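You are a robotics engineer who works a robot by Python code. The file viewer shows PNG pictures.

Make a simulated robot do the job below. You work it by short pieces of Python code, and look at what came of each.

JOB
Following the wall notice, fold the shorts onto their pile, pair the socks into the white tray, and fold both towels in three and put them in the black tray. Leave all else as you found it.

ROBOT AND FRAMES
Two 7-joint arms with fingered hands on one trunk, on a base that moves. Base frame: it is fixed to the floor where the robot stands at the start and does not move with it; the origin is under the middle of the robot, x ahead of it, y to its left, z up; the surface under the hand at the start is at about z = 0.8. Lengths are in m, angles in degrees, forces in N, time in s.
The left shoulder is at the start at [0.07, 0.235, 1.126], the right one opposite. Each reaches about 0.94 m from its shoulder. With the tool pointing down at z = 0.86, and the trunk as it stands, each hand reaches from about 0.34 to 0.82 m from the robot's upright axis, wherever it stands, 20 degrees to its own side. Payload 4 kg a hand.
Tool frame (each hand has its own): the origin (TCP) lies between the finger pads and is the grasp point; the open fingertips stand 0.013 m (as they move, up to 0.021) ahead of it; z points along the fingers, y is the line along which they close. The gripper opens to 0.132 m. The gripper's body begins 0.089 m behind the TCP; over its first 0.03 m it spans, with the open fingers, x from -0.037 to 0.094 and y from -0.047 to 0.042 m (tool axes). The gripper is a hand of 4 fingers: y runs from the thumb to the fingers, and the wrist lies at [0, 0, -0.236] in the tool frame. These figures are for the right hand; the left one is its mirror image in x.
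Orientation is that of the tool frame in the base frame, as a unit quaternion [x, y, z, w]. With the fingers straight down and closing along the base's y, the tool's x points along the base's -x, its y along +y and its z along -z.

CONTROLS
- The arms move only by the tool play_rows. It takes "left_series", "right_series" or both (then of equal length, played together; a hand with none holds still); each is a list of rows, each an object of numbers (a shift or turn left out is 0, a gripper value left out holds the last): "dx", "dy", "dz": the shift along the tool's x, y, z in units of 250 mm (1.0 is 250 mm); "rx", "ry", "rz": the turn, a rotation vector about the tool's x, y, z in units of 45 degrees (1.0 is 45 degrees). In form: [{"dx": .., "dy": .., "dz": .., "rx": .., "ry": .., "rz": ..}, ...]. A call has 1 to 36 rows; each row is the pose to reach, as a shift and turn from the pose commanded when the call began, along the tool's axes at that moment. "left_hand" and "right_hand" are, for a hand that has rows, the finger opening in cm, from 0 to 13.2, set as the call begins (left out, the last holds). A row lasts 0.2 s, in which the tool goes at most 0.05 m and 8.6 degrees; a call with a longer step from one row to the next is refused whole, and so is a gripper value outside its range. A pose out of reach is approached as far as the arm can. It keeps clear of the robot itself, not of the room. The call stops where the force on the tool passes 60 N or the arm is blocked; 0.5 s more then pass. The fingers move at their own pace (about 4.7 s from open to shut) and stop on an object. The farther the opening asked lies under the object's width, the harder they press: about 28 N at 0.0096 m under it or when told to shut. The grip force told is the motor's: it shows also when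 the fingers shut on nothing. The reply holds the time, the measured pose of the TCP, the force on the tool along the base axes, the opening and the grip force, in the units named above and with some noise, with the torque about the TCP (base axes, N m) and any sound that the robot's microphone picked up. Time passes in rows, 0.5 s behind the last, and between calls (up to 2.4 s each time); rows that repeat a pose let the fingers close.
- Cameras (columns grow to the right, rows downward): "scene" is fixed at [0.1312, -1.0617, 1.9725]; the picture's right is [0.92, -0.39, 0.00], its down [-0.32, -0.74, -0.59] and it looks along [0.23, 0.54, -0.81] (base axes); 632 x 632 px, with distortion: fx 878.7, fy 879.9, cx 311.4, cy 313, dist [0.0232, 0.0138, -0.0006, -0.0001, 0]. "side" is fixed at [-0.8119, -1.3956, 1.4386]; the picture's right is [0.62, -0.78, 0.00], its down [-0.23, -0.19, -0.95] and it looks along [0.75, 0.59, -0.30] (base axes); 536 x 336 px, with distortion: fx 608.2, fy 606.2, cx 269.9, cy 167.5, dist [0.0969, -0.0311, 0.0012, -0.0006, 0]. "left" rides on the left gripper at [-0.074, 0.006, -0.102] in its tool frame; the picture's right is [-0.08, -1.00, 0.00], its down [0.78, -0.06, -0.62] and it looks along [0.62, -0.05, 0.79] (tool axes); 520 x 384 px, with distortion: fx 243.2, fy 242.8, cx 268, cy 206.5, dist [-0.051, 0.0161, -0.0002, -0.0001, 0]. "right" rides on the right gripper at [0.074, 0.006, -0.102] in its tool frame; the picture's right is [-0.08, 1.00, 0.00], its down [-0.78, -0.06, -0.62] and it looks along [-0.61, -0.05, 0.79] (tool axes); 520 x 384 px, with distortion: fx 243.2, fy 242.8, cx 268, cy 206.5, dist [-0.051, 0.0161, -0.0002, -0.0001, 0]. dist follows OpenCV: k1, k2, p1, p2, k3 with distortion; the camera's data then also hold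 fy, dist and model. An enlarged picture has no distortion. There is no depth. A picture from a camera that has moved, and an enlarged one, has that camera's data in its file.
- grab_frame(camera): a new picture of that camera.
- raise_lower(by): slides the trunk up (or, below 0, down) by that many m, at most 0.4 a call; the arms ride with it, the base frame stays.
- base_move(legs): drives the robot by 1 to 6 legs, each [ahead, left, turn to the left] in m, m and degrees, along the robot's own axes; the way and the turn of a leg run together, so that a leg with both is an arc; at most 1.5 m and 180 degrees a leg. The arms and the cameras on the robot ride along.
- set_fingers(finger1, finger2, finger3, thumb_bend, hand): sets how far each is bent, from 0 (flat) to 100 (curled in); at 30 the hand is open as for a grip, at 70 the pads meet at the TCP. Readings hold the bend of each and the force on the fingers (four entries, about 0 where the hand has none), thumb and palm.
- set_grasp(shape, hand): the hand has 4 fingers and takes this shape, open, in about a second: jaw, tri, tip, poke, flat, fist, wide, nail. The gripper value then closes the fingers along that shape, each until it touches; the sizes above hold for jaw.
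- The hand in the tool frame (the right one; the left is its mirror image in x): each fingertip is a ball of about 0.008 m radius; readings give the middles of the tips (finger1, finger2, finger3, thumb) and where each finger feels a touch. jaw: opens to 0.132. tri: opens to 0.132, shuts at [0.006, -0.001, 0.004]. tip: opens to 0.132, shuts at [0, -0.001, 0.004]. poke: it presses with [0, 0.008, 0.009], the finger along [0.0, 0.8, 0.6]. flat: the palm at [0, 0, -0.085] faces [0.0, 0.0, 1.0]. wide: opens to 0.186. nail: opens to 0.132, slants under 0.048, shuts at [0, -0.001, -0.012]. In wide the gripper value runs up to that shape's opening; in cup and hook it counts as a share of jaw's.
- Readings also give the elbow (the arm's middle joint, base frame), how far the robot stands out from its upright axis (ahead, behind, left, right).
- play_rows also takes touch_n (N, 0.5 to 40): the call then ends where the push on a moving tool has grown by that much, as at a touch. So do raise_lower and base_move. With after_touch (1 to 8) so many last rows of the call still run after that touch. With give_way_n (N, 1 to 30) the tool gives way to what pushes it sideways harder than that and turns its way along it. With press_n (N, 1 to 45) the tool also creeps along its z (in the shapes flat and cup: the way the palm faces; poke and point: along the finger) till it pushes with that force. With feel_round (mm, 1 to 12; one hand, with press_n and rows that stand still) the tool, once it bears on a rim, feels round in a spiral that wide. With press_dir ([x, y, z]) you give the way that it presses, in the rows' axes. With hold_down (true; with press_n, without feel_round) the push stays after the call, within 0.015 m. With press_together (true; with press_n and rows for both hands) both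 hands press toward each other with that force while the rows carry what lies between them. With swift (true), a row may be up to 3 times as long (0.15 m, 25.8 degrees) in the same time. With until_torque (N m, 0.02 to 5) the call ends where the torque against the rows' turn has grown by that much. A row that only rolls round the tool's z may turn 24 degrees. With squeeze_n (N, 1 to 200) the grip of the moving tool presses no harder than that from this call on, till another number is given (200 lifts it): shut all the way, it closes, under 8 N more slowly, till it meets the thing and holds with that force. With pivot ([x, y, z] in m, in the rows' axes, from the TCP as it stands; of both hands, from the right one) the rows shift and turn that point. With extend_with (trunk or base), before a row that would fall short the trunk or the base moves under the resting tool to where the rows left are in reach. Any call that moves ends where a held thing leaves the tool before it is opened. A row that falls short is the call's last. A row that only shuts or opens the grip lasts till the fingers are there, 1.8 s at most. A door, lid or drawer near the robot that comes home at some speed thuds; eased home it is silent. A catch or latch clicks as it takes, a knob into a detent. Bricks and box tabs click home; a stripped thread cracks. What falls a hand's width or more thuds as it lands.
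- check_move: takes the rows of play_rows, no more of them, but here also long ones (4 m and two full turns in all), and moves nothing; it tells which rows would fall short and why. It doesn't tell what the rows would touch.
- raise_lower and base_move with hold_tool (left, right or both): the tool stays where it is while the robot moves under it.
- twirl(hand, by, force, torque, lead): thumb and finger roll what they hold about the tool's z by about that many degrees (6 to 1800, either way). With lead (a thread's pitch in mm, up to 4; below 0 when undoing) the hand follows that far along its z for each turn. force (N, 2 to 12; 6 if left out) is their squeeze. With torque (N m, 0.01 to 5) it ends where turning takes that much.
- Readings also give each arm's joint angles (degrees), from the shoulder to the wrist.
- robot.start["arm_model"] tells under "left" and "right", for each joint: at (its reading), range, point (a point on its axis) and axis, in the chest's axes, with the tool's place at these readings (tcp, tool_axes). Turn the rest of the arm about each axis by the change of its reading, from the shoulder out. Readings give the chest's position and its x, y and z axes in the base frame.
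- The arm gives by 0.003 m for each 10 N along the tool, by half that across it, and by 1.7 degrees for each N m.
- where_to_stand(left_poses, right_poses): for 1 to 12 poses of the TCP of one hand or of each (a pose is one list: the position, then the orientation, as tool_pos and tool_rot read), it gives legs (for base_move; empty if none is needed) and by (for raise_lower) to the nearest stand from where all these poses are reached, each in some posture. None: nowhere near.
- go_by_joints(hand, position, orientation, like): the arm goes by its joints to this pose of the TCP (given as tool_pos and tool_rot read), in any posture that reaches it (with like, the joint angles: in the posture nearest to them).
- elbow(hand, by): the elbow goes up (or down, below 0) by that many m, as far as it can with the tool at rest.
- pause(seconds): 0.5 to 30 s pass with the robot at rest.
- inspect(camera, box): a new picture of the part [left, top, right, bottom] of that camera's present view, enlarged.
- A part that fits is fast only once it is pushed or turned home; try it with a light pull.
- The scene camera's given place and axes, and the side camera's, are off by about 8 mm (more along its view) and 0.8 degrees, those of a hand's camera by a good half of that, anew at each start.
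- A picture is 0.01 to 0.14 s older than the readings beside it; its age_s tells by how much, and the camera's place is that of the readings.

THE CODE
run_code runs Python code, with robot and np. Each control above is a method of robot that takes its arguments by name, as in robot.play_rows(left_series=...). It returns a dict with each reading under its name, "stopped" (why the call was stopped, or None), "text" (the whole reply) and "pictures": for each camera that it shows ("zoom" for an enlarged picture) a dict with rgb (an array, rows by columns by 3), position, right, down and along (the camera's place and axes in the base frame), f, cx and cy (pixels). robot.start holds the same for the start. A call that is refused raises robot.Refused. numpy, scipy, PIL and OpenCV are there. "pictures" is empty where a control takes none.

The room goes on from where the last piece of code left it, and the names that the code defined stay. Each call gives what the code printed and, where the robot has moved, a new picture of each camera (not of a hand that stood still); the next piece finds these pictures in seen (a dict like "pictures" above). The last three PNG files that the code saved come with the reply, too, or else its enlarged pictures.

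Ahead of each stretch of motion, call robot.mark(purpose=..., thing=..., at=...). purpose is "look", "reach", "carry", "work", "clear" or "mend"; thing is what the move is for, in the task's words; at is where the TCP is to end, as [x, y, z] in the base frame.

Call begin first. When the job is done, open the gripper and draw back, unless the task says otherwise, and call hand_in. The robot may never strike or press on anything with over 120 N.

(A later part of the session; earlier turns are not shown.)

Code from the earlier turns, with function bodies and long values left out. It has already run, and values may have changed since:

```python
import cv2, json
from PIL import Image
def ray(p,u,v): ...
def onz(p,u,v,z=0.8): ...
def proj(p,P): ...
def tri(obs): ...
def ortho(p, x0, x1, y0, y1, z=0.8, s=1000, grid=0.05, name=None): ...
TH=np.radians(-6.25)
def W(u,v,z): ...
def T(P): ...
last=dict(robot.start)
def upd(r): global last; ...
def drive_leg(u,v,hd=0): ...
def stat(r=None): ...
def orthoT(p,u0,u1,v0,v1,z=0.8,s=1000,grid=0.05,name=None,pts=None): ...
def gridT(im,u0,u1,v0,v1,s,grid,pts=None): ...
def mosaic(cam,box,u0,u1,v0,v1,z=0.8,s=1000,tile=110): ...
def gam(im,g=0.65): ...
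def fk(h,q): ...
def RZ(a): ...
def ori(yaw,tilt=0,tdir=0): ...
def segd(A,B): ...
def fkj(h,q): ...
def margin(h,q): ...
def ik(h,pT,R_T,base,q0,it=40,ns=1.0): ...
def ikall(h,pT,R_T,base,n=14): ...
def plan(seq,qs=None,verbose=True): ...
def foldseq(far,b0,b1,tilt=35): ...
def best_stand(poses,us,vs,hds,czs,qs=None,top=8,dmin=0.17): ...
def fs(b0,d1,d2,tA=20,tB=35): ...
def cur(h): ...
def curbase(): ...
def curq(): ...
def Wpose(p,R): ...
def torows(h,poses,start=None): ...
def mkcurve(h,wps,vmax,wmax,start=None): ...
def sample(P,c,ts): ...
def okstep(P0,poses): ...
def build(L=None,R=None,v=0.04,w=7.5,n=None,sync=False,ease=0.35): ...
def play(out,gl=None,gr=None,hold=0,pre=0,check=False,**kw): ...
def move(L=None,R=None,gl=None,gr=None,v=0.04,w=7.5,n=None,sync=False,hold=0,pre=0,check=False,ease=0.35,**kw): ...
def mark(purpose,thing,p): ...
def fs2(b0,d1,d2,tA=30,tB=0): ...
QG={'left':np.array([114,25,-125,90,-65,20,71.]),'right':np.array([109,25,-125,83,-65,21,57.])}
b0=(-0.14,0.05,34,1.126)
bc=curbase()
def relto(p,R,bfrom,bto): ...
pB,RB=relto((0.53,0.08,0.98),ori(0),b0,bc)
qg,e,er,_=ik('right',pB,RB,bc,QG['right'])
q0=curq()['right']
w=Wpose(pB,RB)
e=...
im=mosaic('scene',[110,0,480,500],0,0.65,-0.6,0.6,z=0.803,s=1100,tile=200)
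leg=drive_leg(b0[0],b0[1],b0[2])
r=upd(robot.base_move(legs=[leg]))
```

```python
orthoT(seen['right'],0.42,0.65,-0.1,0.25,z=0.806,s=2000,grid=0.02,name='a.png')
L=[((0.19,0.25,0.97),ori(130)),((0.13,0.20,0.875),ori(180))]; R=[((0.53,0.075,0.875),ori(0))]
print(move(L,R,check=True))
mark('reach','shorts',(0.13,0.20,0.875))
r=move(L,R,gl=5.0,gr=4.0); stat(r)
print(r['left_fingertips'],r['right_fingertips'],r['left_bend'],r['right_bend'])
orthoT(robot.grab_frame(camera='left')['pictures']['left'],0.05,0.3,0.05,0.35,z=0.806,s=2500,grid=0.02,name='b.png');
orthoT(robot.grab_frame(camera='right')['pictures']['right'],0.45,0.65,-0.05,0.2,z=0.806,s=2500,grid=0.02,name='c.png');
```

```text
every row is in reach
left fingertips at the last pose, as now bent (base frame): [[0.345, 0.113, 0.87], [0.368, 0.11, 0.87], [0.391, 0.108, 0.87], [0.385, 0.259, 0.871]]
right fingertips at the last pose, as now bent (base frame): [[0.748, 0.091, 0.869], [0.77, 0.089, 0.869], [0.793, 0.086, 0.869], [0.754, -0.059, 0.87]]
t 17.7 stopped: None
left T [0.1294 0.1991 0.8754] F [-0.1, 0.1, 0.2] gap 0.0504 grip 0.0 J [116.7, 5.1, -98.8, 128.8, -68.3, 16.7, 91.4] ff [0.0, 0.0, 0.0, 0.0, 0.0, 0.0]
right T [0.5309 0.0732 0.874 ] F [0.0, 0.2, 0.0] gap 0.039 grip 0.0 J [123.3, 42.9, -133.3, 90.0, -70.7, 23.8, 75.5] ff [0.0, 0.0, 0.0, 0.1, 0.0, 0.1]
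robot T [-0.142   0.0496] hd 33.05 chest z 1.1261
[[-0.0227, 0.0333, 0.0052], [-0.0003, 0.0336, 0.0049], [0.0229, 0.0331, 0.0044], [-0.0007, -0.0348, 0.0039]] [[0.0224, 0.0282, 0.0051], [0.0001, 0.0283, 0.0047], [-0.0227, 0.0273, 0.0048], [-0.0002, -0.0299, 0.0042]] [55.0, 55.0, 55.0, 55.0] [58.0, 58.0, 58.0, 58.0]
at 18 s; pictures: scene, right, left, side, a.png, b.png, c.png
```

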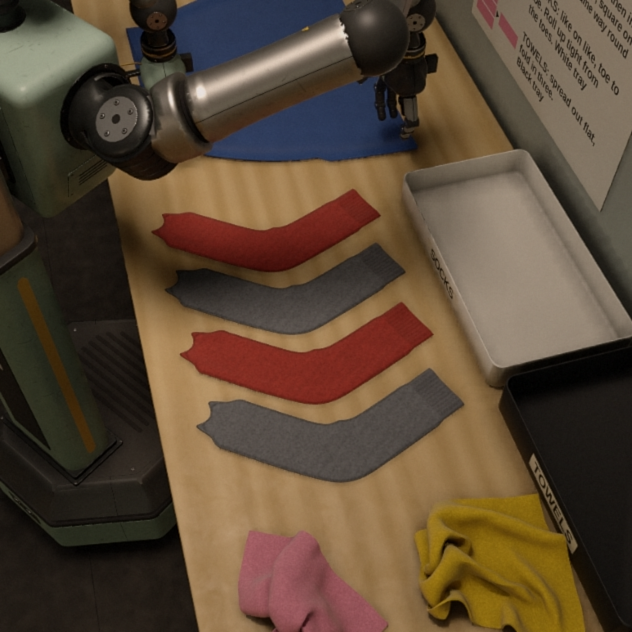

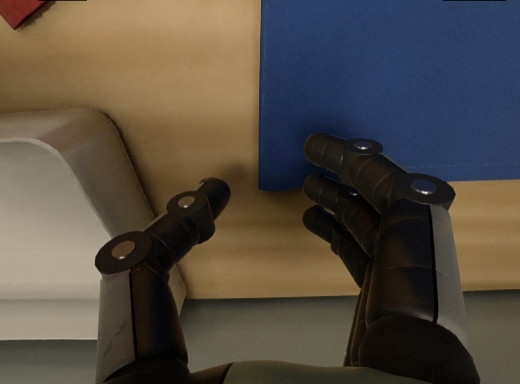

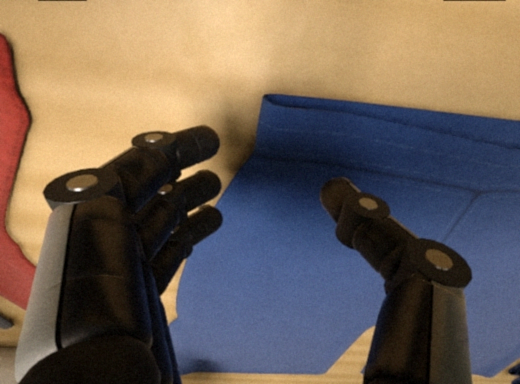

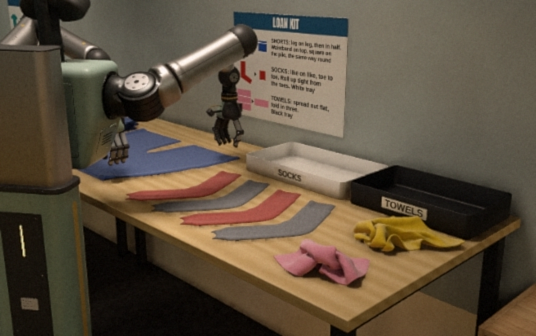

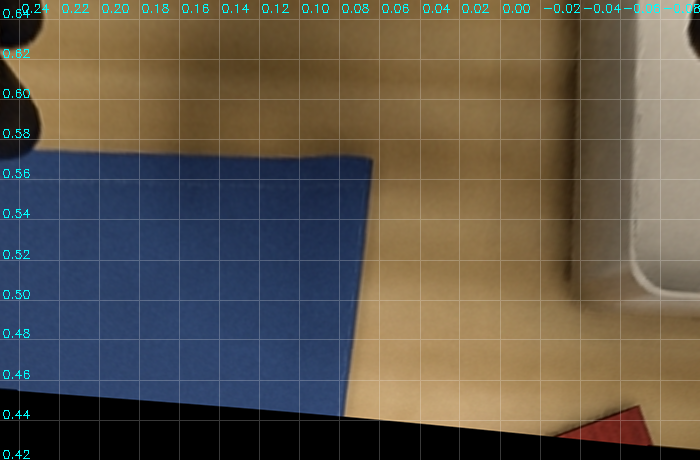

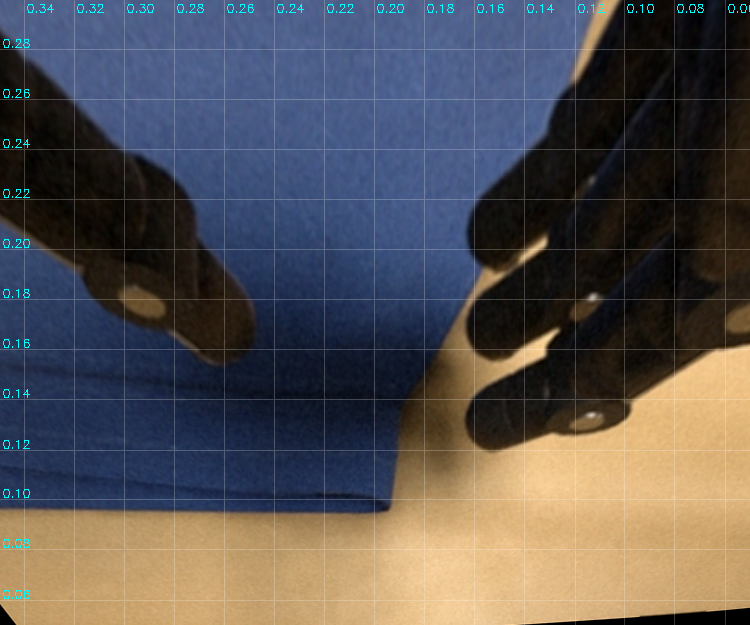

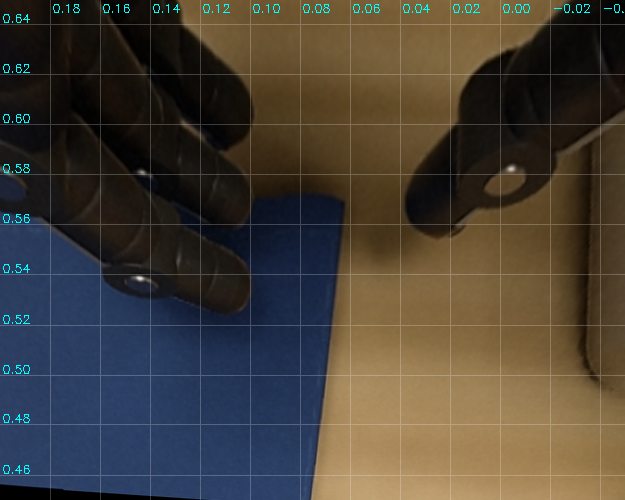

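```python
mark('reach','shorts',(0.125,0.204,0.814))
r=move([((0.125,0.204,0.823),ori(180))],[((0.535,0.085,0.823),ori(0))],gl=4.2,v=0.02); stat(r)
r=play({'left':[cur('left')]*6,'right':[cur('right')]*6},press_n=6); stat(r); print(r['text'][:200])
print(r['left_fingertips'],r['right_fingertips'])
```

```text
t 18.9 stopped: None
left T [0.1255 0.2033 0.8234] F [0.2, 0.0, 0.2] gap 0.0416 grip 0.0 J [111.1, 3.6, -104.6, 129.0, -66.8, 7.9, 91.0] ff [0.0, 0.1, 0.0, 0.1, 0.1, 0.0]
right T [0.5355 0.0853 0.8234] F [0.0, -0.1, 0.1] gap 0.039 grip 0.2 J [115.2, 42.7, -129.8, 87.9, -68.0, 18.6, 76.0] ff [0.0, 0.0, 0.0, 0.0, 0.1, 0.2]
robot T [-0.142   0.0496] hd 33.05 chest z 1.1256
t 20.6 stopped: None
left T [0.1255 0.2037 0.8165] F [-0.4, 0.2, 5.8] gap 0.0408 grip 0.0 J [110.2, 3.2, -105.4, 128.6, -66.7, 6.7, 90.7] ff [0.0, 0.3, 0.0, 0.0, 0.0, 0.0]
right T [0.5357 0.0854 0.8156] F [-0.7, -0.3, 7.1] gap 0.0384 grip 0.0 J [114.1, 43.0, -129.7, 87.7, -67.1, 17.9, 75.9] ff [0.0, 0.0, 0.0, 0.0, 0.0, 0.0]
robot T [-0.142   0.0496] hd 33.15 chest z 1.126
time_s: 20.6
left_tool_pos: [0.3729, 0.1888, 0.8165]
left_tool_rot: [0.999, -0.054, 0.003, -0.002]
left_force: [-0.4, 0.2, 5.8]
left_mean force: [-0.01, 0.01, 2.87]
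left_moment: [0.2, -0.01, 0.02]
lef
[[-0.0234, 0.029, 0.0062], [0.0001, 0.0289, 0.0064], [0.0224, 0.0294, 0.0055], [0.0, -0.0302, 0.004]] [[0.0226, 0.0267, 0.0049], [-0.0002, 0.0274, 0.005], [-0.0231, 0.027, 0.0057], [-0.0002, -0.0299, 0.0042]]
at 21 s; pictures: scene, right, left, side
```

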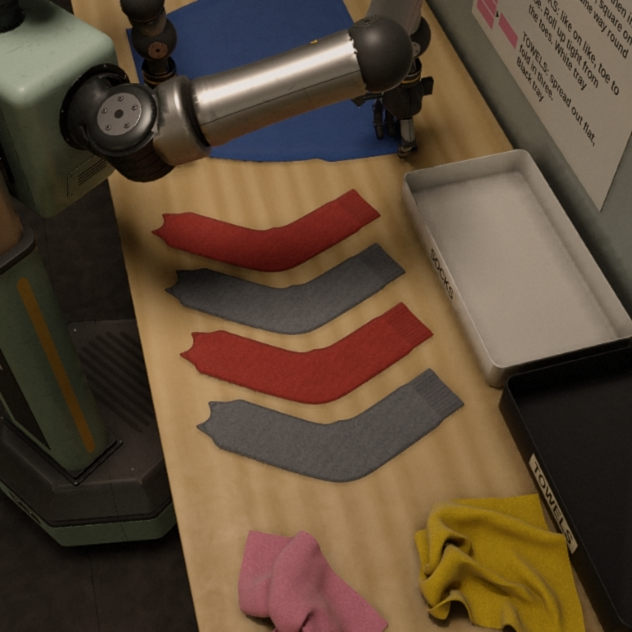

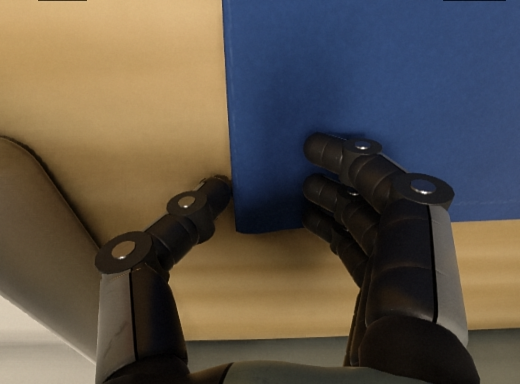

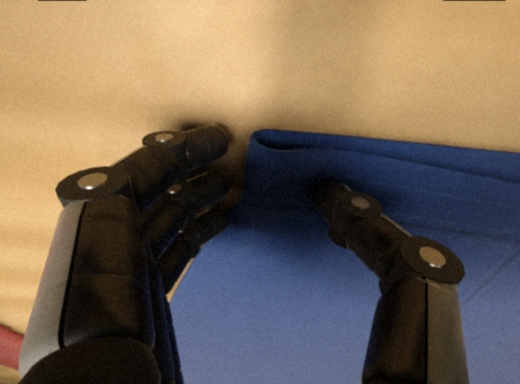

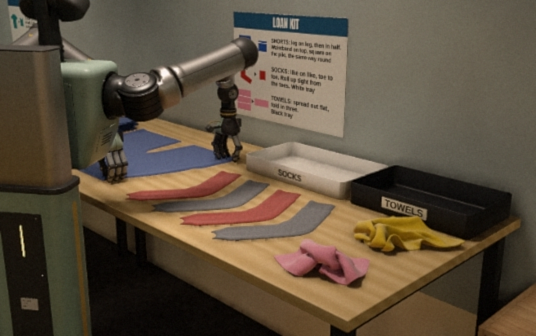

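```python
def pinch(shifts,n=8,hold=3,f=6,**kw):
    out={}
    for h,d in shifts.items():
        p,R=cur(h); out[h]=[(p+np.array(d)*min(1,(i+1)/n),R) for i in range(n+hold)]
    return play(out,gl=0,gr=0,press_n=f,**kw)
mark('work','shorts',(0.125,0.212,0.815))
r=pinch({'left':(0,0.008,0),'right':(0,0.008,0)}); stat(r)
a=robot.inspect(camera='left',box=[130,60,400,260]); b=robot.inspect(camera='right',box=[130,60,400,260])
```

```text
t 23.3 stopped: None
left T [0.1262 0.2122 0.8161] F [2.3, 0.5, 5.9] gap 0.005 grip 28.4 J [110.2, 4.5, -105.9, 129.0, -66.7, 6.4, 89.6] ff [0.0, 0.7, 0.0, 0.1, 0.0, 0.0]
right T [0.5347 0.0944 0.8169] F [-2.1, 1.6, 5.5] gap 0.0 grip 28.1 J [113.7, 41.7, -129.2, 86.9, -67.4, 18.3, 76.5] ff [0.1, 0.0, 0.0, 0.0, 0.0, 0.1]
robot T [-0.142   0.0497] hd 33.05 chest z 1.1259
at 24 s; pictures: scene, right, left, side, 053_zoom.png, 054_zoom.png
```

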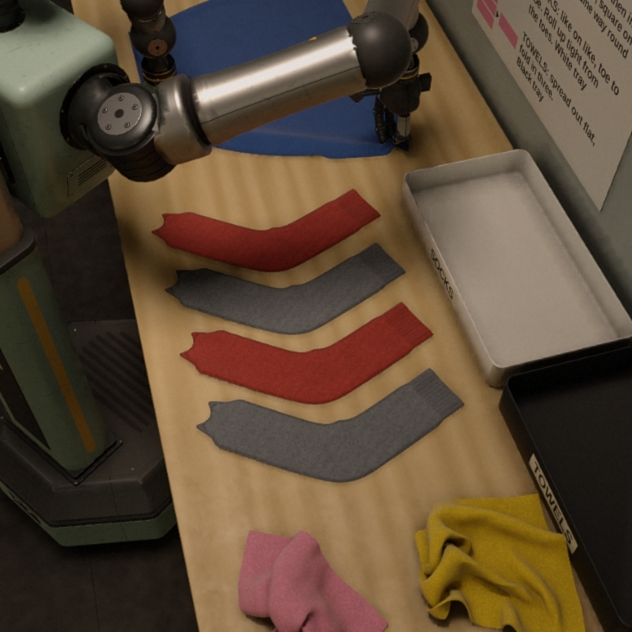

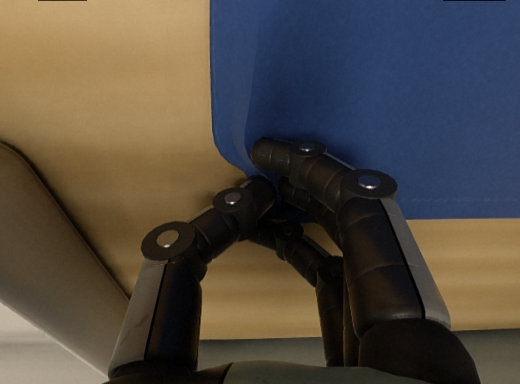

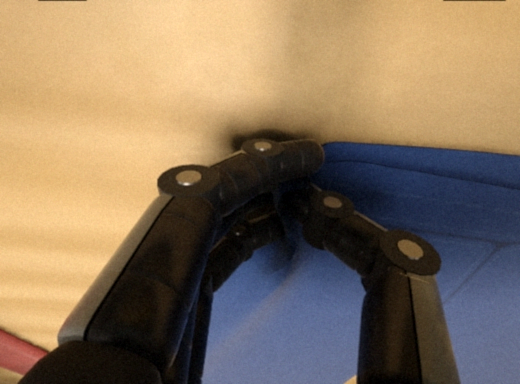

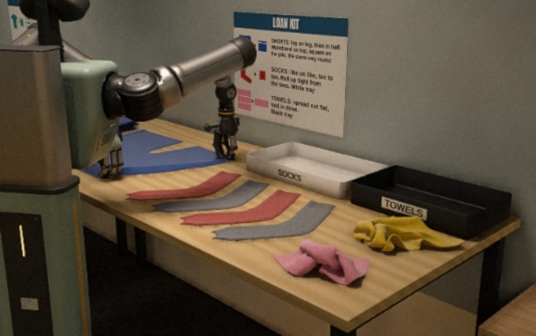

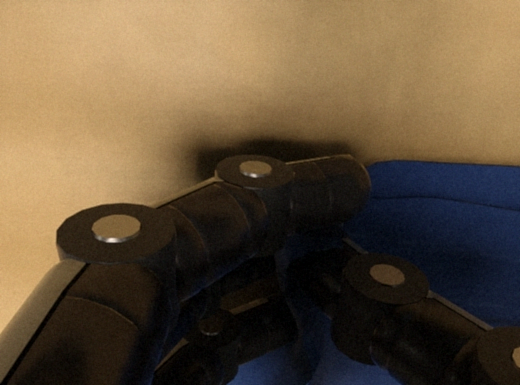

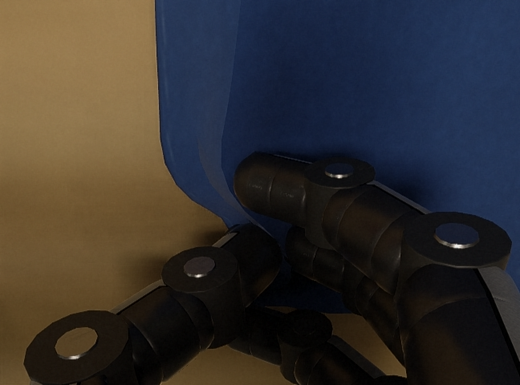

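```python
print(last['left_fingertips'],last['right_fingertips'],last['left_bend'],last['right_bend'])
mark('work','shorts',(0.127,0.235,0.875))
r=move([((0.126,0.218,0.84),ori(180)),((0.126,0.235,0.875),ori(180))],[((0.535,0.10,0.85),ori(0)),((0.533,0.125,0.915),ori(0))],v=0.02,sync=True); stat(r)
print(last['left_fingertips'],last['right_fingertips'])
a=robot.inspect(camera='side',box=[70,80,270,205])
```

```text
[[-0.0226, -0.0137, -0.0019], [-0.0005, 0.0041, 0.0056], [0.0227, -0.0031, 0.0023], [-0.0002, -0.0134, 0.0009]] [[0.0228, 0.002, 0.0036], [0.0002, 0.0129, 0.0061], [-0.0228, -0.0072, 0.0004], [-0.0003, -0.005, 0.0029]] [79.0, 72.0, 75.0, 64.0] [73.0, 67.0, 77.0, 70.0]
t 25.2 stopped: None
left T [0.1253 0.2342 0.8736] F [3.0, -0.8, -0.1] gap 0.0022 grip 27.8 J [116.0, 11.4, -100.3, 131.0, -69.2, 16.2, 86.6] ff [0.0, 0.0, 0.1, 0.0, 0.1, 0.1]
right T [0.5328 0.1252 0.9113] F [-2.3, 1.3, -0.6] gap 0.0 grip 27.9 J [121.5, 35.4, -127.3, 81.9, -76.5, 27.4, 74.5] ff [0.0, 0.1, 0.1, 0.0, 0.0, 0.0]
robot T [-0.142   0.0496] hd 33.05 chest z 1.1256
[[-0.0229, -0.0142, -0.0013], [0.0001, 0.0047, 0.0069], [0.023, -0.0036, 0.0033], [-0.0003, -0.0123, 0.0]] [[0.0226, -0.0003, 0.0032], [-0.0001, 0.015, 0.0071], [-0.0237, -0.0098, -0.0026], [0.0, -0.0012, 0.0019]]
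at 25 s; pictures: scene, right, left, side, 057_zoom.png
```

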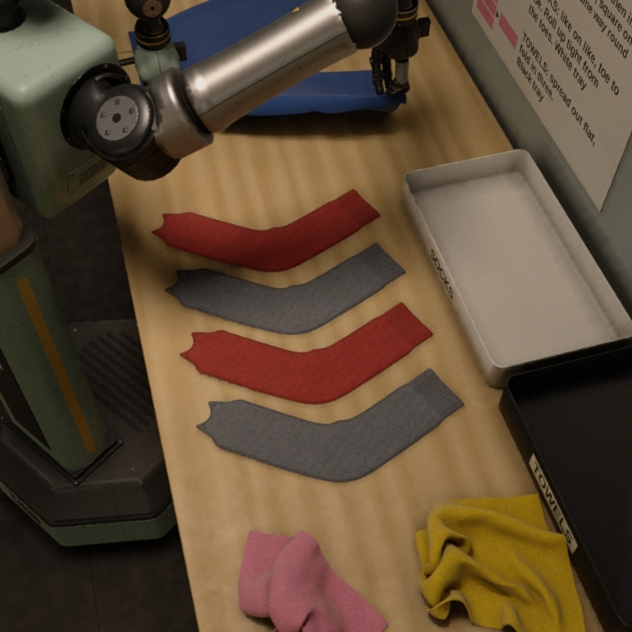

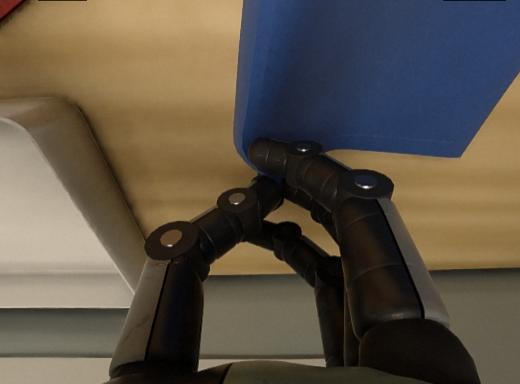

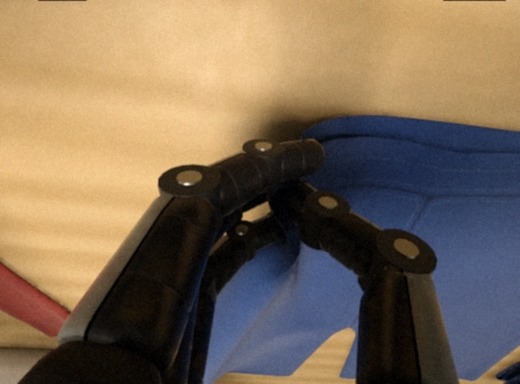

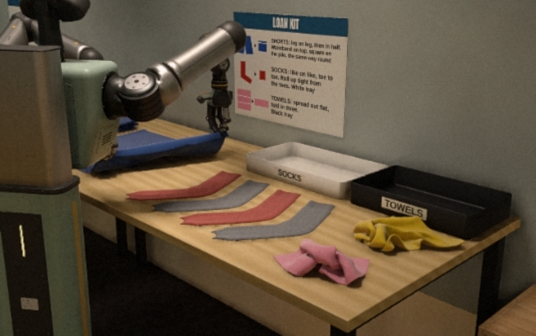

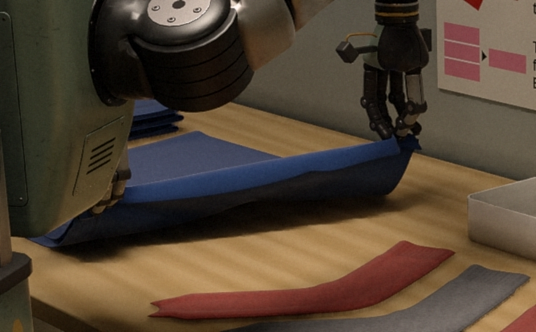

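```python
mark('work','shorts',(0.13,0.50,0.935))
r=move([((0.13,0.272,0.935),ori(180))],[((0.523,0.19,1.01),ori(0))],v=0.025,sync=True); stat(r)
x,y,hd=last['robot x, y, heading']; bb=T([x,y,0]); hdT=hd-np.degrees(TH)
r=upd(robot.base_move(legs=[drive_leg(bb[0],bb[1]+0.225,hdT)])); stat(r)
```

```text
t 26.8 stopped: None
left T [0.1294 0.2729 0.9348] F [0.7, 0.1, -0.5] gap 0.0018 grip 27.7 J [124.7, 19.2, -98.9, 130.7, -70.0, 26.2, 80.8] ff [0.1, 0.0, 0.0, 0.1, 0.1, 0.0]
right T [0.5242 0.1903 1.0109] F [0.0, 0.1, -0.2] gap 0.056 grip 19.8 J [130.7, 19.5, -135.7, 70.3, -76.8, 44.8, 73.6] ff [0.1, 0.1, 0.0, 0.0, 0.0, 0.0]
robot T [-0.142   0.0496] hd 33.05 chest z 1.1261
t 29.2 stopped: None
left T [0.1277 0.4969 0.9348] F [0.3, -0.2, -0.2] gap 0.0018 grip 28.0 J [124.7, 19.1, -98.9, 130.7, -70.0, 26.1, 80.8] ff [0.1, 0.1, 0.0, 0.1, 0.0, 0.1]
right T [0.5212 0.4112 1.0108] F [0.1, 0.0, 0.1] gap 0.0 grip 2.8 J [130.8, 20.1, -135.4, 70.8, -76.7, 44.5, 73.9] ff [0.0, 0.1, 0.0, 0.0, 0.1, 0.1]
robot T [-0.1434  0.2738] hd 32.75 chest z 1.126
at 29 s; pictures: scene, right, left, side
```

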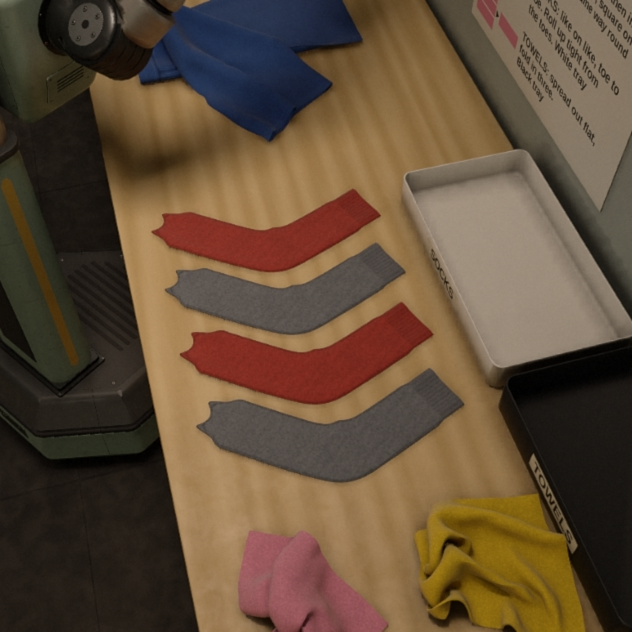

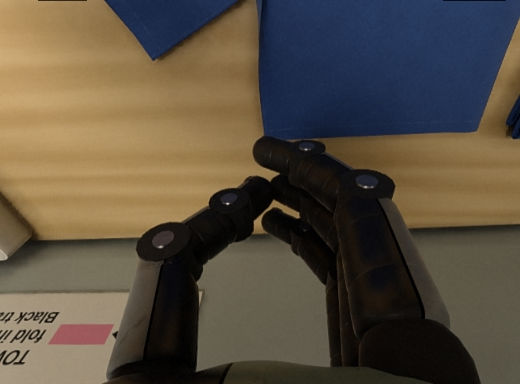

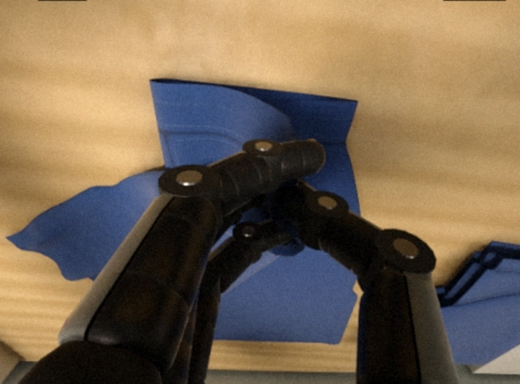

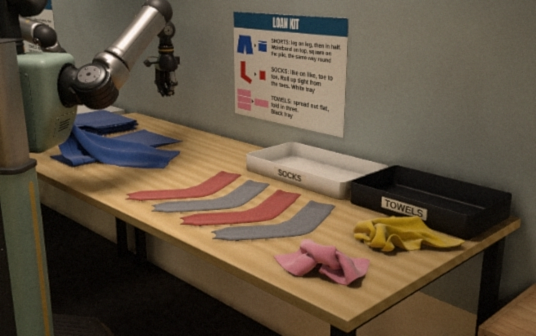

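```python
print(last['right_fingertips'],last['right_bend'],last['left_fingertips'],last['left_bend'])
im=mosaic('scene',[110,0,400,160],0,0.65,0.0,0.7,z=0.806,s=1300,tile=160)
Image.fromarray(gridT(gam(im,0.7),0,0.65,0,0.7,1300,0.05)).save('a.png')
z=robot.inspect(camera='side',box=[40,95,200,195])['pictures']['zoom']
Image.fromarray(cv2.resize(gam(z['rgb'],0.6),None,fx=1.8,fy=1.8,interpolation=cv2.INTER_CUBIC)).save('b.png')
z=robot.inspect(camera='scene',box=[130,0,370,160])['pictures']['zoom']
Image.fromarray(cv2.resize(gam(z['rgb'],0.6),None,fx=1.5,fy=1.5,interpolation=cv2.INTER_CUBIC)).save('c.png')
```

```text
[[0.0235, 0.0025, 0.0049], [0.0001, 0.0096, 0.0059], [-0.0228, 0.003, 0.0052], [0.0005, -0.0049, 0.0015]] [72.0, 69.0, 72.0, 71.0] [[-0.0229, -0.0142, -0.0013], [0.0001, 0.0047, 0.0069], [0.0232, -0.0082, 0.001], [0.0003, -0.0105, 0.0002]] [79.0, 71.0, 77.0, 66.0]
at 29 s; pictures: a.png, b.png, c.png
```

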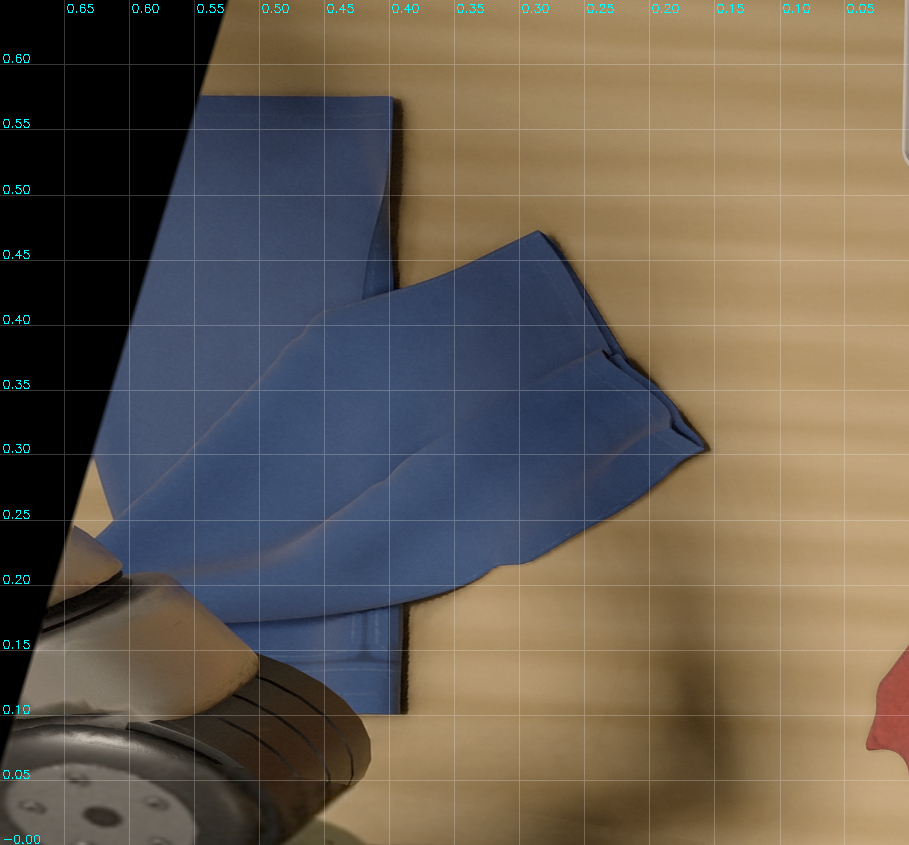

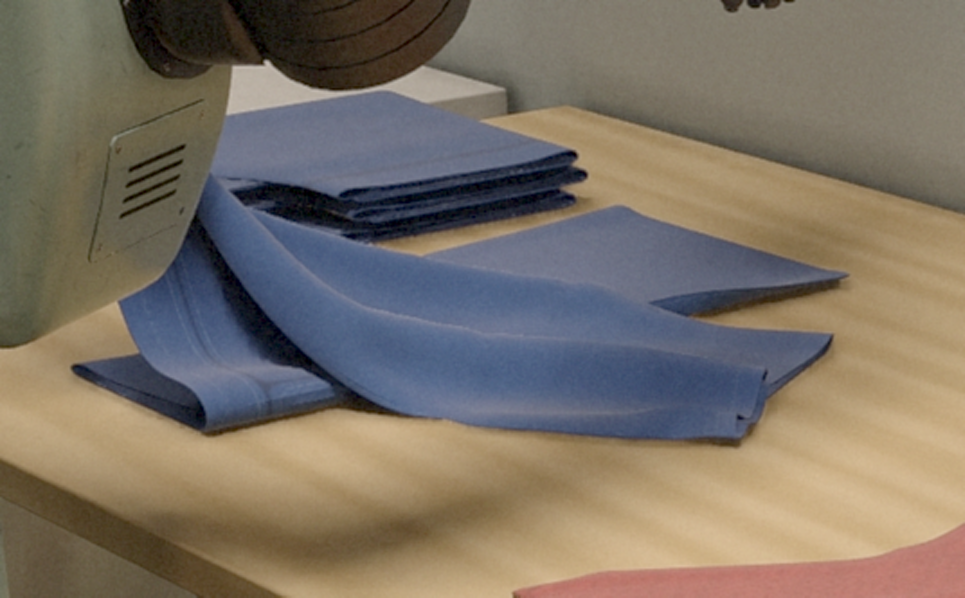

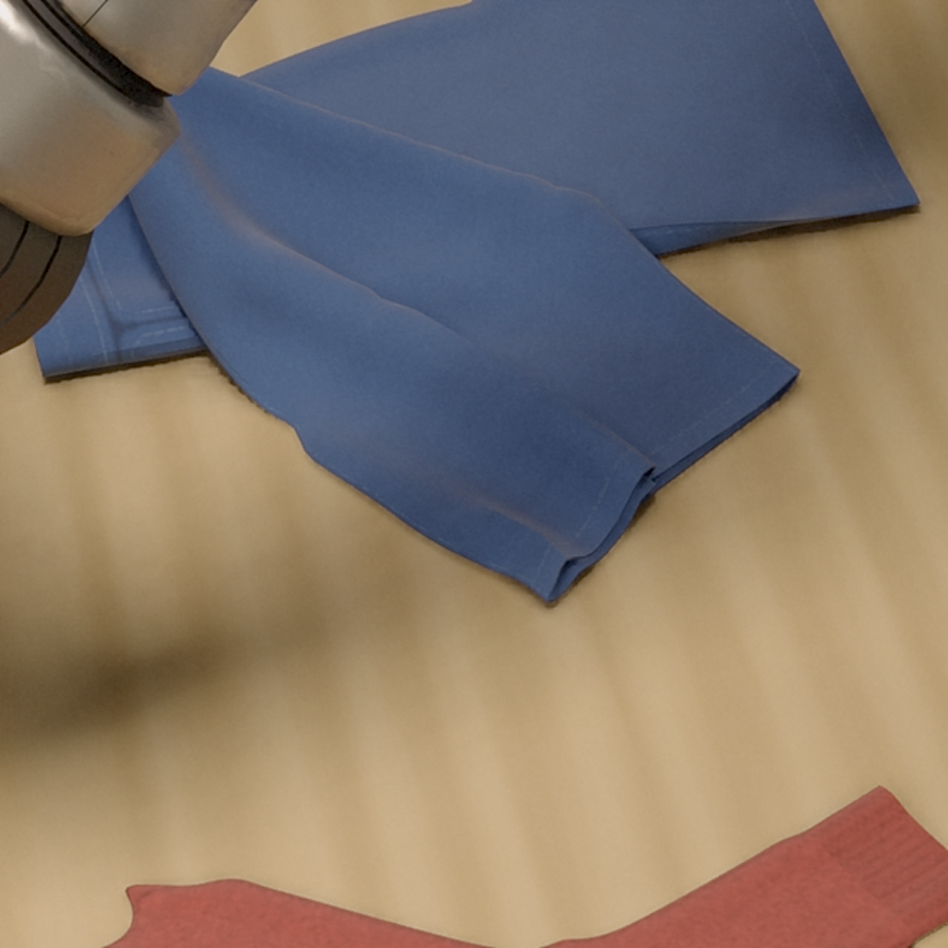

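```python
g=np.array([0.307,0.200]); Rg=ori(-59)
R=[((0.36,0.26,0.93),ori(-45)),((g[0],g[1],0.865),Rg)]
print(move(R=R,check=True))
bc=curbase()
plan([(bc,None,x) for x in R+[((g[0],g[1],0.815),Rg),((0.42,0.29,0.97),ori(-30)),((0.515,0.43,1.06),ori(0))]],qs=curq())
mark('mend','shorts',(g[0],g[1],0.865))
r=move(R=R,gr=5.0); stat(r)
p=robot.grab_frame(camera='right')['pictures']['right']
orthoT(p,0.22,0.45,0.1,0.35,z=0.808,s=2500,grid=0.02,name='a.png',pts=[g,g+0.035*np.array([0.86,0.51]),g-0.035*np.array([0.86,0.51])]);
```

```text
every row is in reach
right fingertips at the last pose, as now bent (base frame): [[0.546, 0.186, 0.86], [0.562, 0.168, 0.859], [0.566, 0.145, 0.86], [0.549, 0.162, 0.863]]
(np.float64(-0.14001723842130295), np.float64(0.2800211116056645), np.float64(32.75), np.float64(1.126))  r m=8 q=[141, 54, -131, 128, -76, 24, 144] el=[0.32, -0.02, 1.29]
(np.float64(-0.14001723842130295), np.float64(0.2800211116056645), np.float64(32.75), np.float64(1.126))  r m=1 q=[133, 70, -126, 143, -82, 12, 161] el=[0.31, -0.08, 1.21]
(np.float64(-0.14001723842130295), np.float64(0.2800211116056645), np.float64(32.75), np.float64(1.126))  r m=3 q=[123, 69, -128, 141, -77, 2, 160] el=[0.32, -0.07, 1.19]
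(np.float64(-0.14001723842130295), np.float64(0.2800211116056645), np.float64(32.75), np.float64(1.126))  r m=9 q=[142, 46, -133, 112, -75, 31, 120] el=[0.32, 0.02, 1.32]
(np.float64(-0.14001723842130295), np.float64(0.2800211116056645), np.float64(32.75), np.float64(1.126))  r m=3 q=[134, 11, -144, 62, -77, 57, 69] el=[0.29, 0.22, 1.35]
t 31.9 stopped: None
left T [0.1281 0.4968 0.9346] F [0.5, -0.1, -0.5] gap 0.0018 grip 27.9 J [124.6, 19.2, -99.0, 130.5, -70.0, 26.1, 80.5] ff [0.0, 0.0, 0.0, 0.0, 0.1, 0.0]
right T [0.3077 0.1988 0.8648] F [-0.1, 0.2, 0.1] gap 0.0504 grip 0.1 J [138.7, 68.5, -132.7, 143.9, -79.1, 12.4, 162.1] ff [0.0, 0.0, 0.0, 0.0, 0.0, 0.1]
robot T [-0.1434  0.2737] hd 32.75 chest z 1.1259
at 32 s; pictures: scene, right, side, a.png
```

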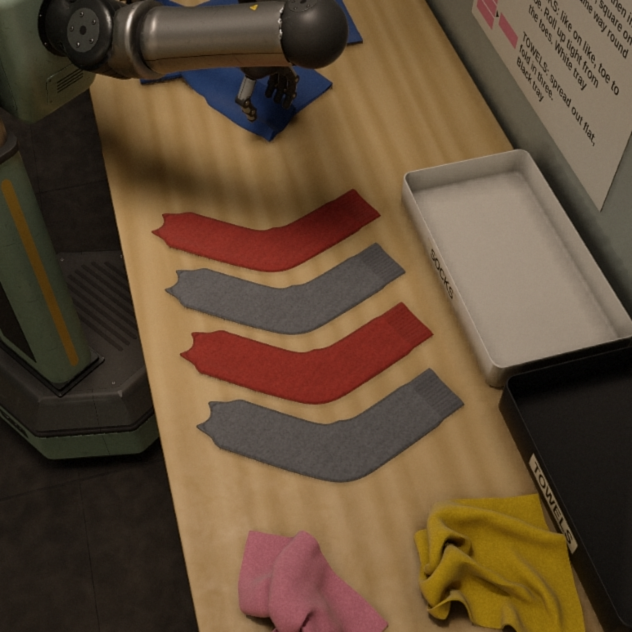

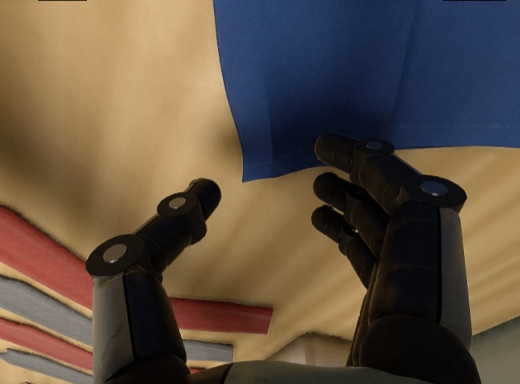

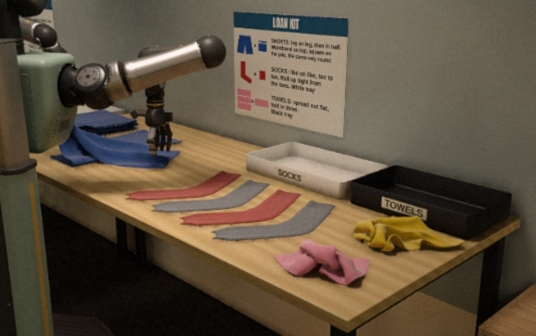

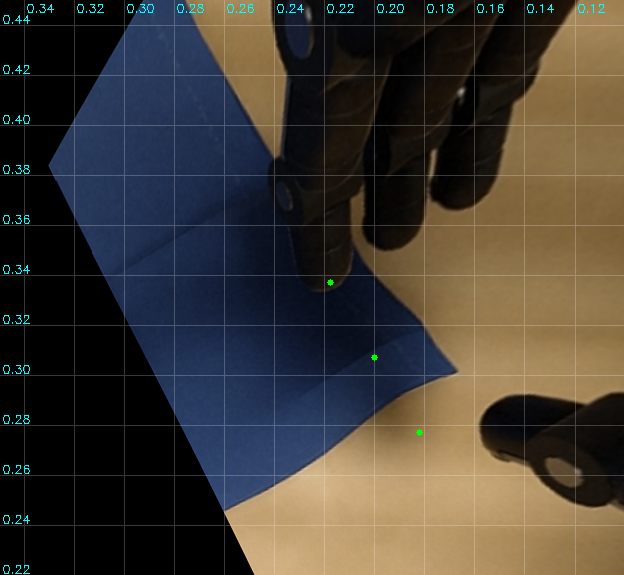

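```python
g=np.array([0.296,0.226]); Rg=ori(-54)
print(move(R=[((g[0],g[1],0.813),Rg)],check=True)[:200])
mark('mend','shorts',(g[0],g[1],0.816))
r=move(R=[((g[0],g[1],0.845),Rg),((g[0],g[1],0.822),Rg)],v=0.02)
r=play({'right':[cur('right')]*5},press_n=7); stat(r)
a=robot.inspect(camera='right',box=[130,60,400,260])
r=pinch({'right':(0,0,0)},n=10,hold=3,f=7,squeeze_n=12); stat(r); print(r['right_fingertips'],r['right_bend'])
b=robot.inspect(camera='right',box=[130,60,400,260])
```

```text
every row is in reach
right fingertips at the last pose, as now bent (base frame): [[0.563, 0.229, 0.808], [0.574, 0.209, 0.808], [0.585, 0.189, 0.808], [0.515, 0.175, 0.809]]
t 34.4 stopped: None
left T [0.1279 0.4969 0.9346] F [0.1, -0.3, -0.5] gap 0.0018 grip 27.9 J [124.6, 19.1, -99.1, 130.5, -70.0, 26.0, 80.6] ff [0.0, 0.0, 0.1, 0.1, 0.0, 0.0]
right T [0.2961 0.2264 0.8152] F [-0.1, 0.4, 7.7] gap 0.0502 grip 0.0 J [125.2, 61.8, -131.1, 143.0, -71.8, 1.6, 162.7] ff [0.0, 0.0, 0.0, 0.0, 0.1, 0.0]
robot T [-0.1434  0.2737] hd 32.75 chest z 1.1268
t 40.0 stopped: None
left T [0.1279 0.4968 0.9346] F [0.2, -0.4, -0.6] gap 0.0018 grip 27.7 J [124.6, 19.1, -99.1, 130.5, -70.0, 26.0, 80.6] ff [0.0, 0.0, 0.0, 0.0, 0.0, 0.1]
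right T [0.2961 0.2264 0.8148] F [-1.1, 0.3, 8.9] gap 0.0 grip 12.1 J [124.9, 61.7, -130.9, 142.7, -71.9, 1.9, 162.5] ff [0.0, 0.0, 0.0, 0.1, 0.1, 0.0]
robot T [-0.1434  0.2737] hd 32.75 chest z 1.1267
[[0.0224, 0.0021, 0.0042], [-0.0001, 0.012, 0.0055], [-0.0229, -0.0006, 0.0033], [-0.0003, -0.0075, 0.0026]] [73.0, 68.0, 74.0, 71.0]
at 40 s; pictures: scene, right, side, 078_zoom.png, 080_zoom.png
```

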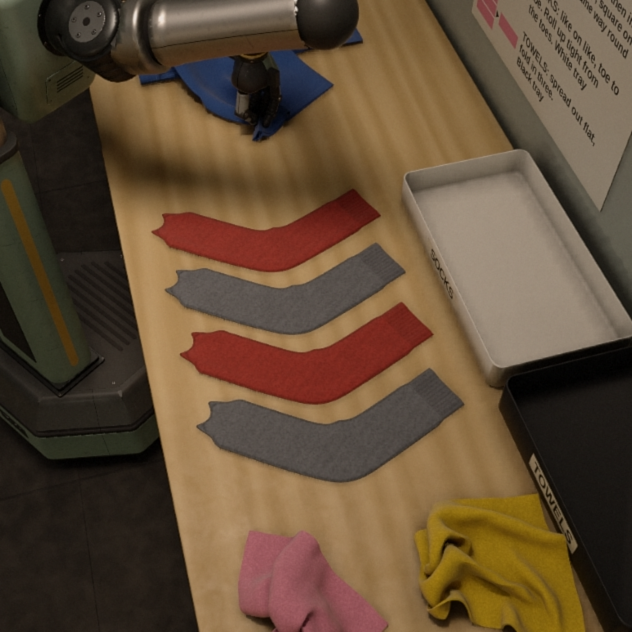

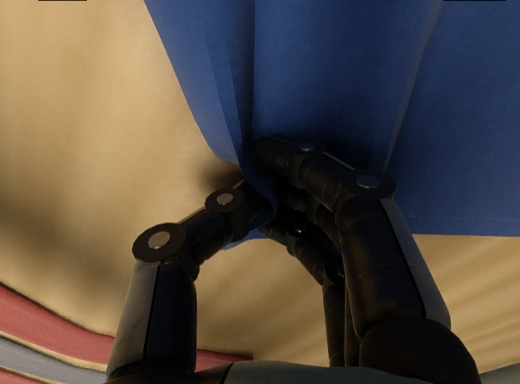

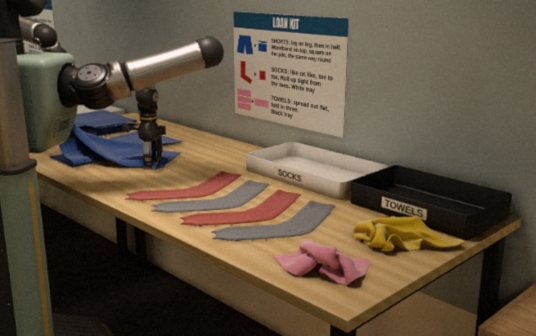

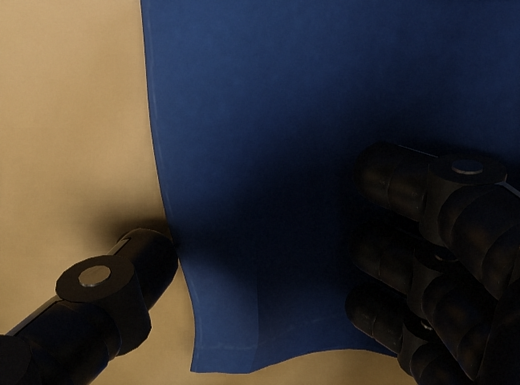

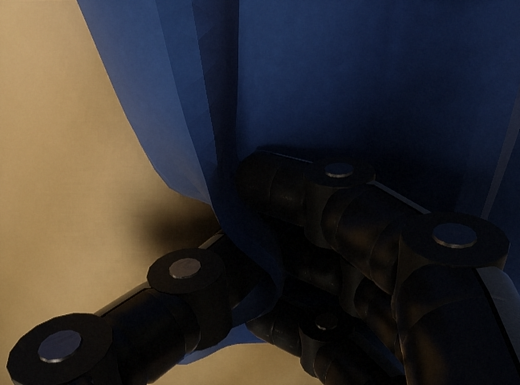

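```python
R=[((0.31,0.232,0.87),ori(-50)),((0.41,0.29,0.98),ori(-28)),((0.505,0.42,1.05),ori(0))]
pl,Rl=cur('left')
L=[((0.13,0.49,0.94),ori(180))]
print(move(L,R,check=True)[:200])
mark('work','shorts',R[-1][0])
r=move(L,R,v=0.025,squeeze_n=13); stat(r); print(r['right_fingertips'],r['left_fingertips'])
z=robot.inspect(camera='side',box=[30,60,230,195])
```

```text
every row is in reach
left fingertips at the last pose, as now bent (base frame): [[0.387, 0.489, 0.942], [0.408, 0.468, 0.933], [0.432, 0.478, 0.939], [0.41, 0.484, 0.94]]
right fingertips at the las
t 43.7 stopped: None
left T [0.1303 0.4903 0.9405] F [1.3, -0.2, 0.6] gap 0.0002 grip 13.2 J [125.2, 18.1, -98.0, 129.9, -70.2, 27.1, 81.4] ff [0.0, 0.0, 0.0, 0.0, 0.0, 0.0]
right T [0.5052 0.4215 1.0457] F [-1.5, 0.7, -1.1] gap 0.0 grip 12.5 J [135.5, 15.8, -139.4, 70.3, -76.0, 51.3, 74.3] ff [0.0, 0.1, 0.0, 0.0, 0.1, 0.0]
robot T [-0.1434  0.2737] hd 32.75 chest z 1.1256
[[0.0224, 0.0021, 0.0042], [-0.0005, 0.0126, 0.0041], [-0.0231, -0.0025, 0.0029], [-0.0002, -0.0063, 0.0018]] [[-0.0231, -0.0066, 0.0021], [0.0001, 0.0047, 0.0069], [0.0233, -0.0048, 0.0026], [0.0, -0.0125, 0.0014]]
at 44 s; pictures: scene, right, left, side, 084_zoom.png
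```

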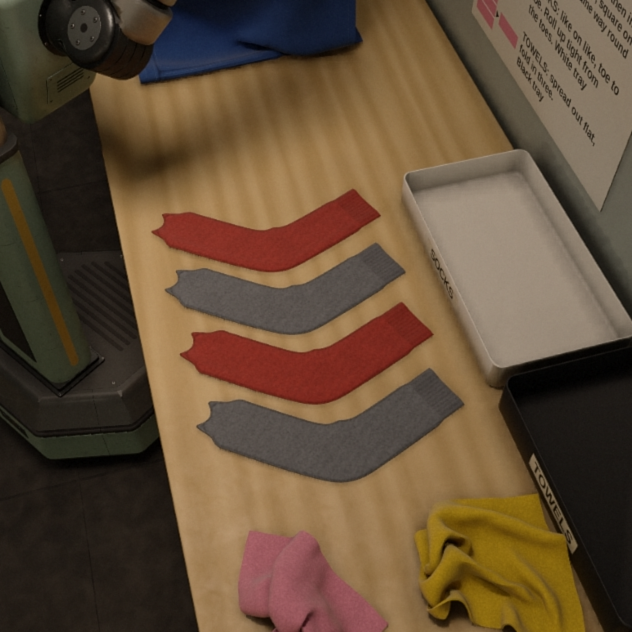

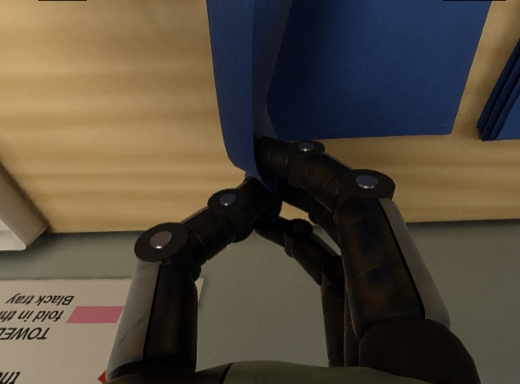

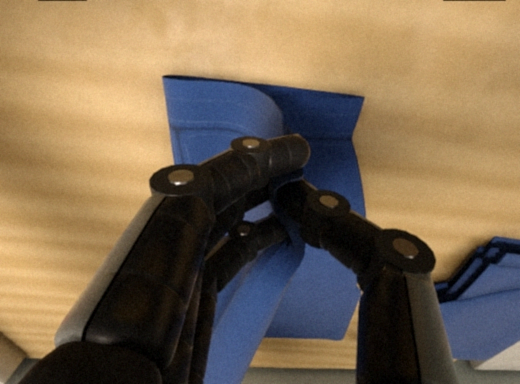

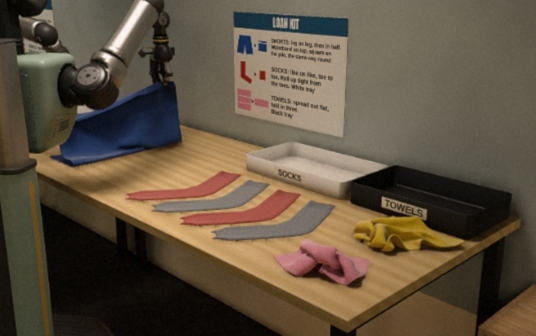

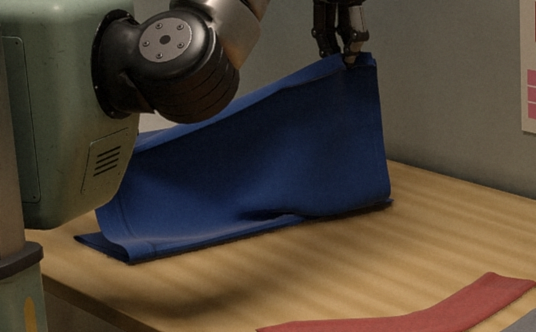

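```python
pl=seen['left'];pr=seen['right']
print('waist fold',T(onz(pl,163,76,0.815)),'left waist corner',T(onz(pl,364,97,0.806)),'hem corner',T(onz(pr,451,133,0.806)),'pile',T(onz(pr,480,139,0.803)))
bc=curbase()
for dv in(0.13,0.16):
    b=(bc[0],bc[1]+dv,bc[2],bc[3])
    plan([(b,cur('left'),cur('right')),(b,((0.128,0.54,0.89),ori(180,15,-90)),((0.515,0.60,0.97),ori(0))),(b,((0.128,0.565,0.84),ori(180,30,-90)),((0.523,0.675,0.85),ori(0,10,-90)))],qs=curq())
x,y,hd=last['robot x, y, heading']; bb=T([x,y,0]); hdT=hd-np.degrees(TH)
mark('work','shorts',cur('right')[0])
r=upd(robot.base_move(legs=[drive_leg(bb[0],bb[1]+0.16,hdT)],hold_tool='both')); stat(r)
```

```text
waist fold [0.10146922 0.39941289 0.815     ] left waist corner [0.10688294 0.57799111 0.806     ] hem corner [0.5827968  0.68390922 0.806     ] pile [0.59672084 0.73475363 0.803     ]
(np.float64(-0.1398402005286289), np.float64(0.4102416962482794), np.float64(32.75), np.float64(1.1256))  l m=20 q=[134, -3, -97, 123, -56, 31, 100] el=[0.02, 0.74, 1.36] r m=4 q=[144, 34, -141, 86, -80, 43, 69] el=[0.3, 0.21, 1.35] d=0.25
(np.float64(-0.1398402005286289), np.float64(0.4102416962482794), np.float64(32.75), np.float64(1.1256))  l m=13 q=[121, 16, -106, 131, -49, 19, 87] el=[0.0, 0.86, 1.29] r m=11 q=[124, 12, -136, 63, -72, 46, 78] el=[0.32, 0.37, 1.3] d=0.31
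(np.float64(-0.1398402005286289), np.float64(0.4102416962482794), np.float64(32.75), np.float64(1.1256))  l m=14 q=[105, 31, -111, 130, -44, 15, 68] el=[-0.04, 0.94, 1.2] r m=-33 q=[105, -8, -146, 38, -71, 54, 77] el=[0.29, 0.49, 1.19] d=0.27
(np.float64(-0.1398402005286289), np.float64(0.44024169624827936), np.float64(32.75), np.float64(1.1256))  l m=16 q=[134, -7, -95, 121, -55, 31, 103] el=[0.03, 0.75, 1.36] r m=2 q=[146, 38, -142, 89, -82, 41, 66] el=[0.3, 0.21, 1.35] d=0.23
(np.float64(-0.1398402005286289), np.float64(0.44024169624827936), np.float64(32.75), np.float64(1.1256))  l m=14 q=[121, 11, -104, 130, -48, 18, 92] el=[0.02, 0.87, 1.3] r m=12 q=[126, 17, -135, 70, -72, 43, 78] el=[0.33, 0.37, 1.31] d=0.30
(np.float64(-0.1398402005286289), np.float64(0.44024169624827936), np.float64(32.75), np.float64(1.1256))  l m=14 q=[105, 26, -110, 130, -43, 12, 73] el=[-0.01, 0.95, 1.2] r m=-11 q=[105, -6, -146, 38, -74, 51, 73] el=[0.3, 0.51, 1.19] d=0.27
t 48.7 stopped: None
left T [0.1344 0.4894 0.9399] F [2.0, -0.5, 0.2] gap 0.0002 grip 13.5 J [125.3, -6.4, -88.7, 120.4, -67.7, 27.9, 99.9] ff [0.1, 0.0, 0.0, 0.0, 0.0, 0.0]
right T [0.5102 0.4208 1.0458] F [-1.7, 0.8, -1.4] gap 0.0 grip 13.9 J [148.7, 37.1, -145.5, 90.1, -79.3, 42.8, 67.7] ff [0.0, 0.1, 0.1, 0.0, 0.0, 0.1]
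robot T [-0.1421  0.437 ] hd 33.05 chest z 1.1263
at 49 s; pictures: scene, right, left, side
```

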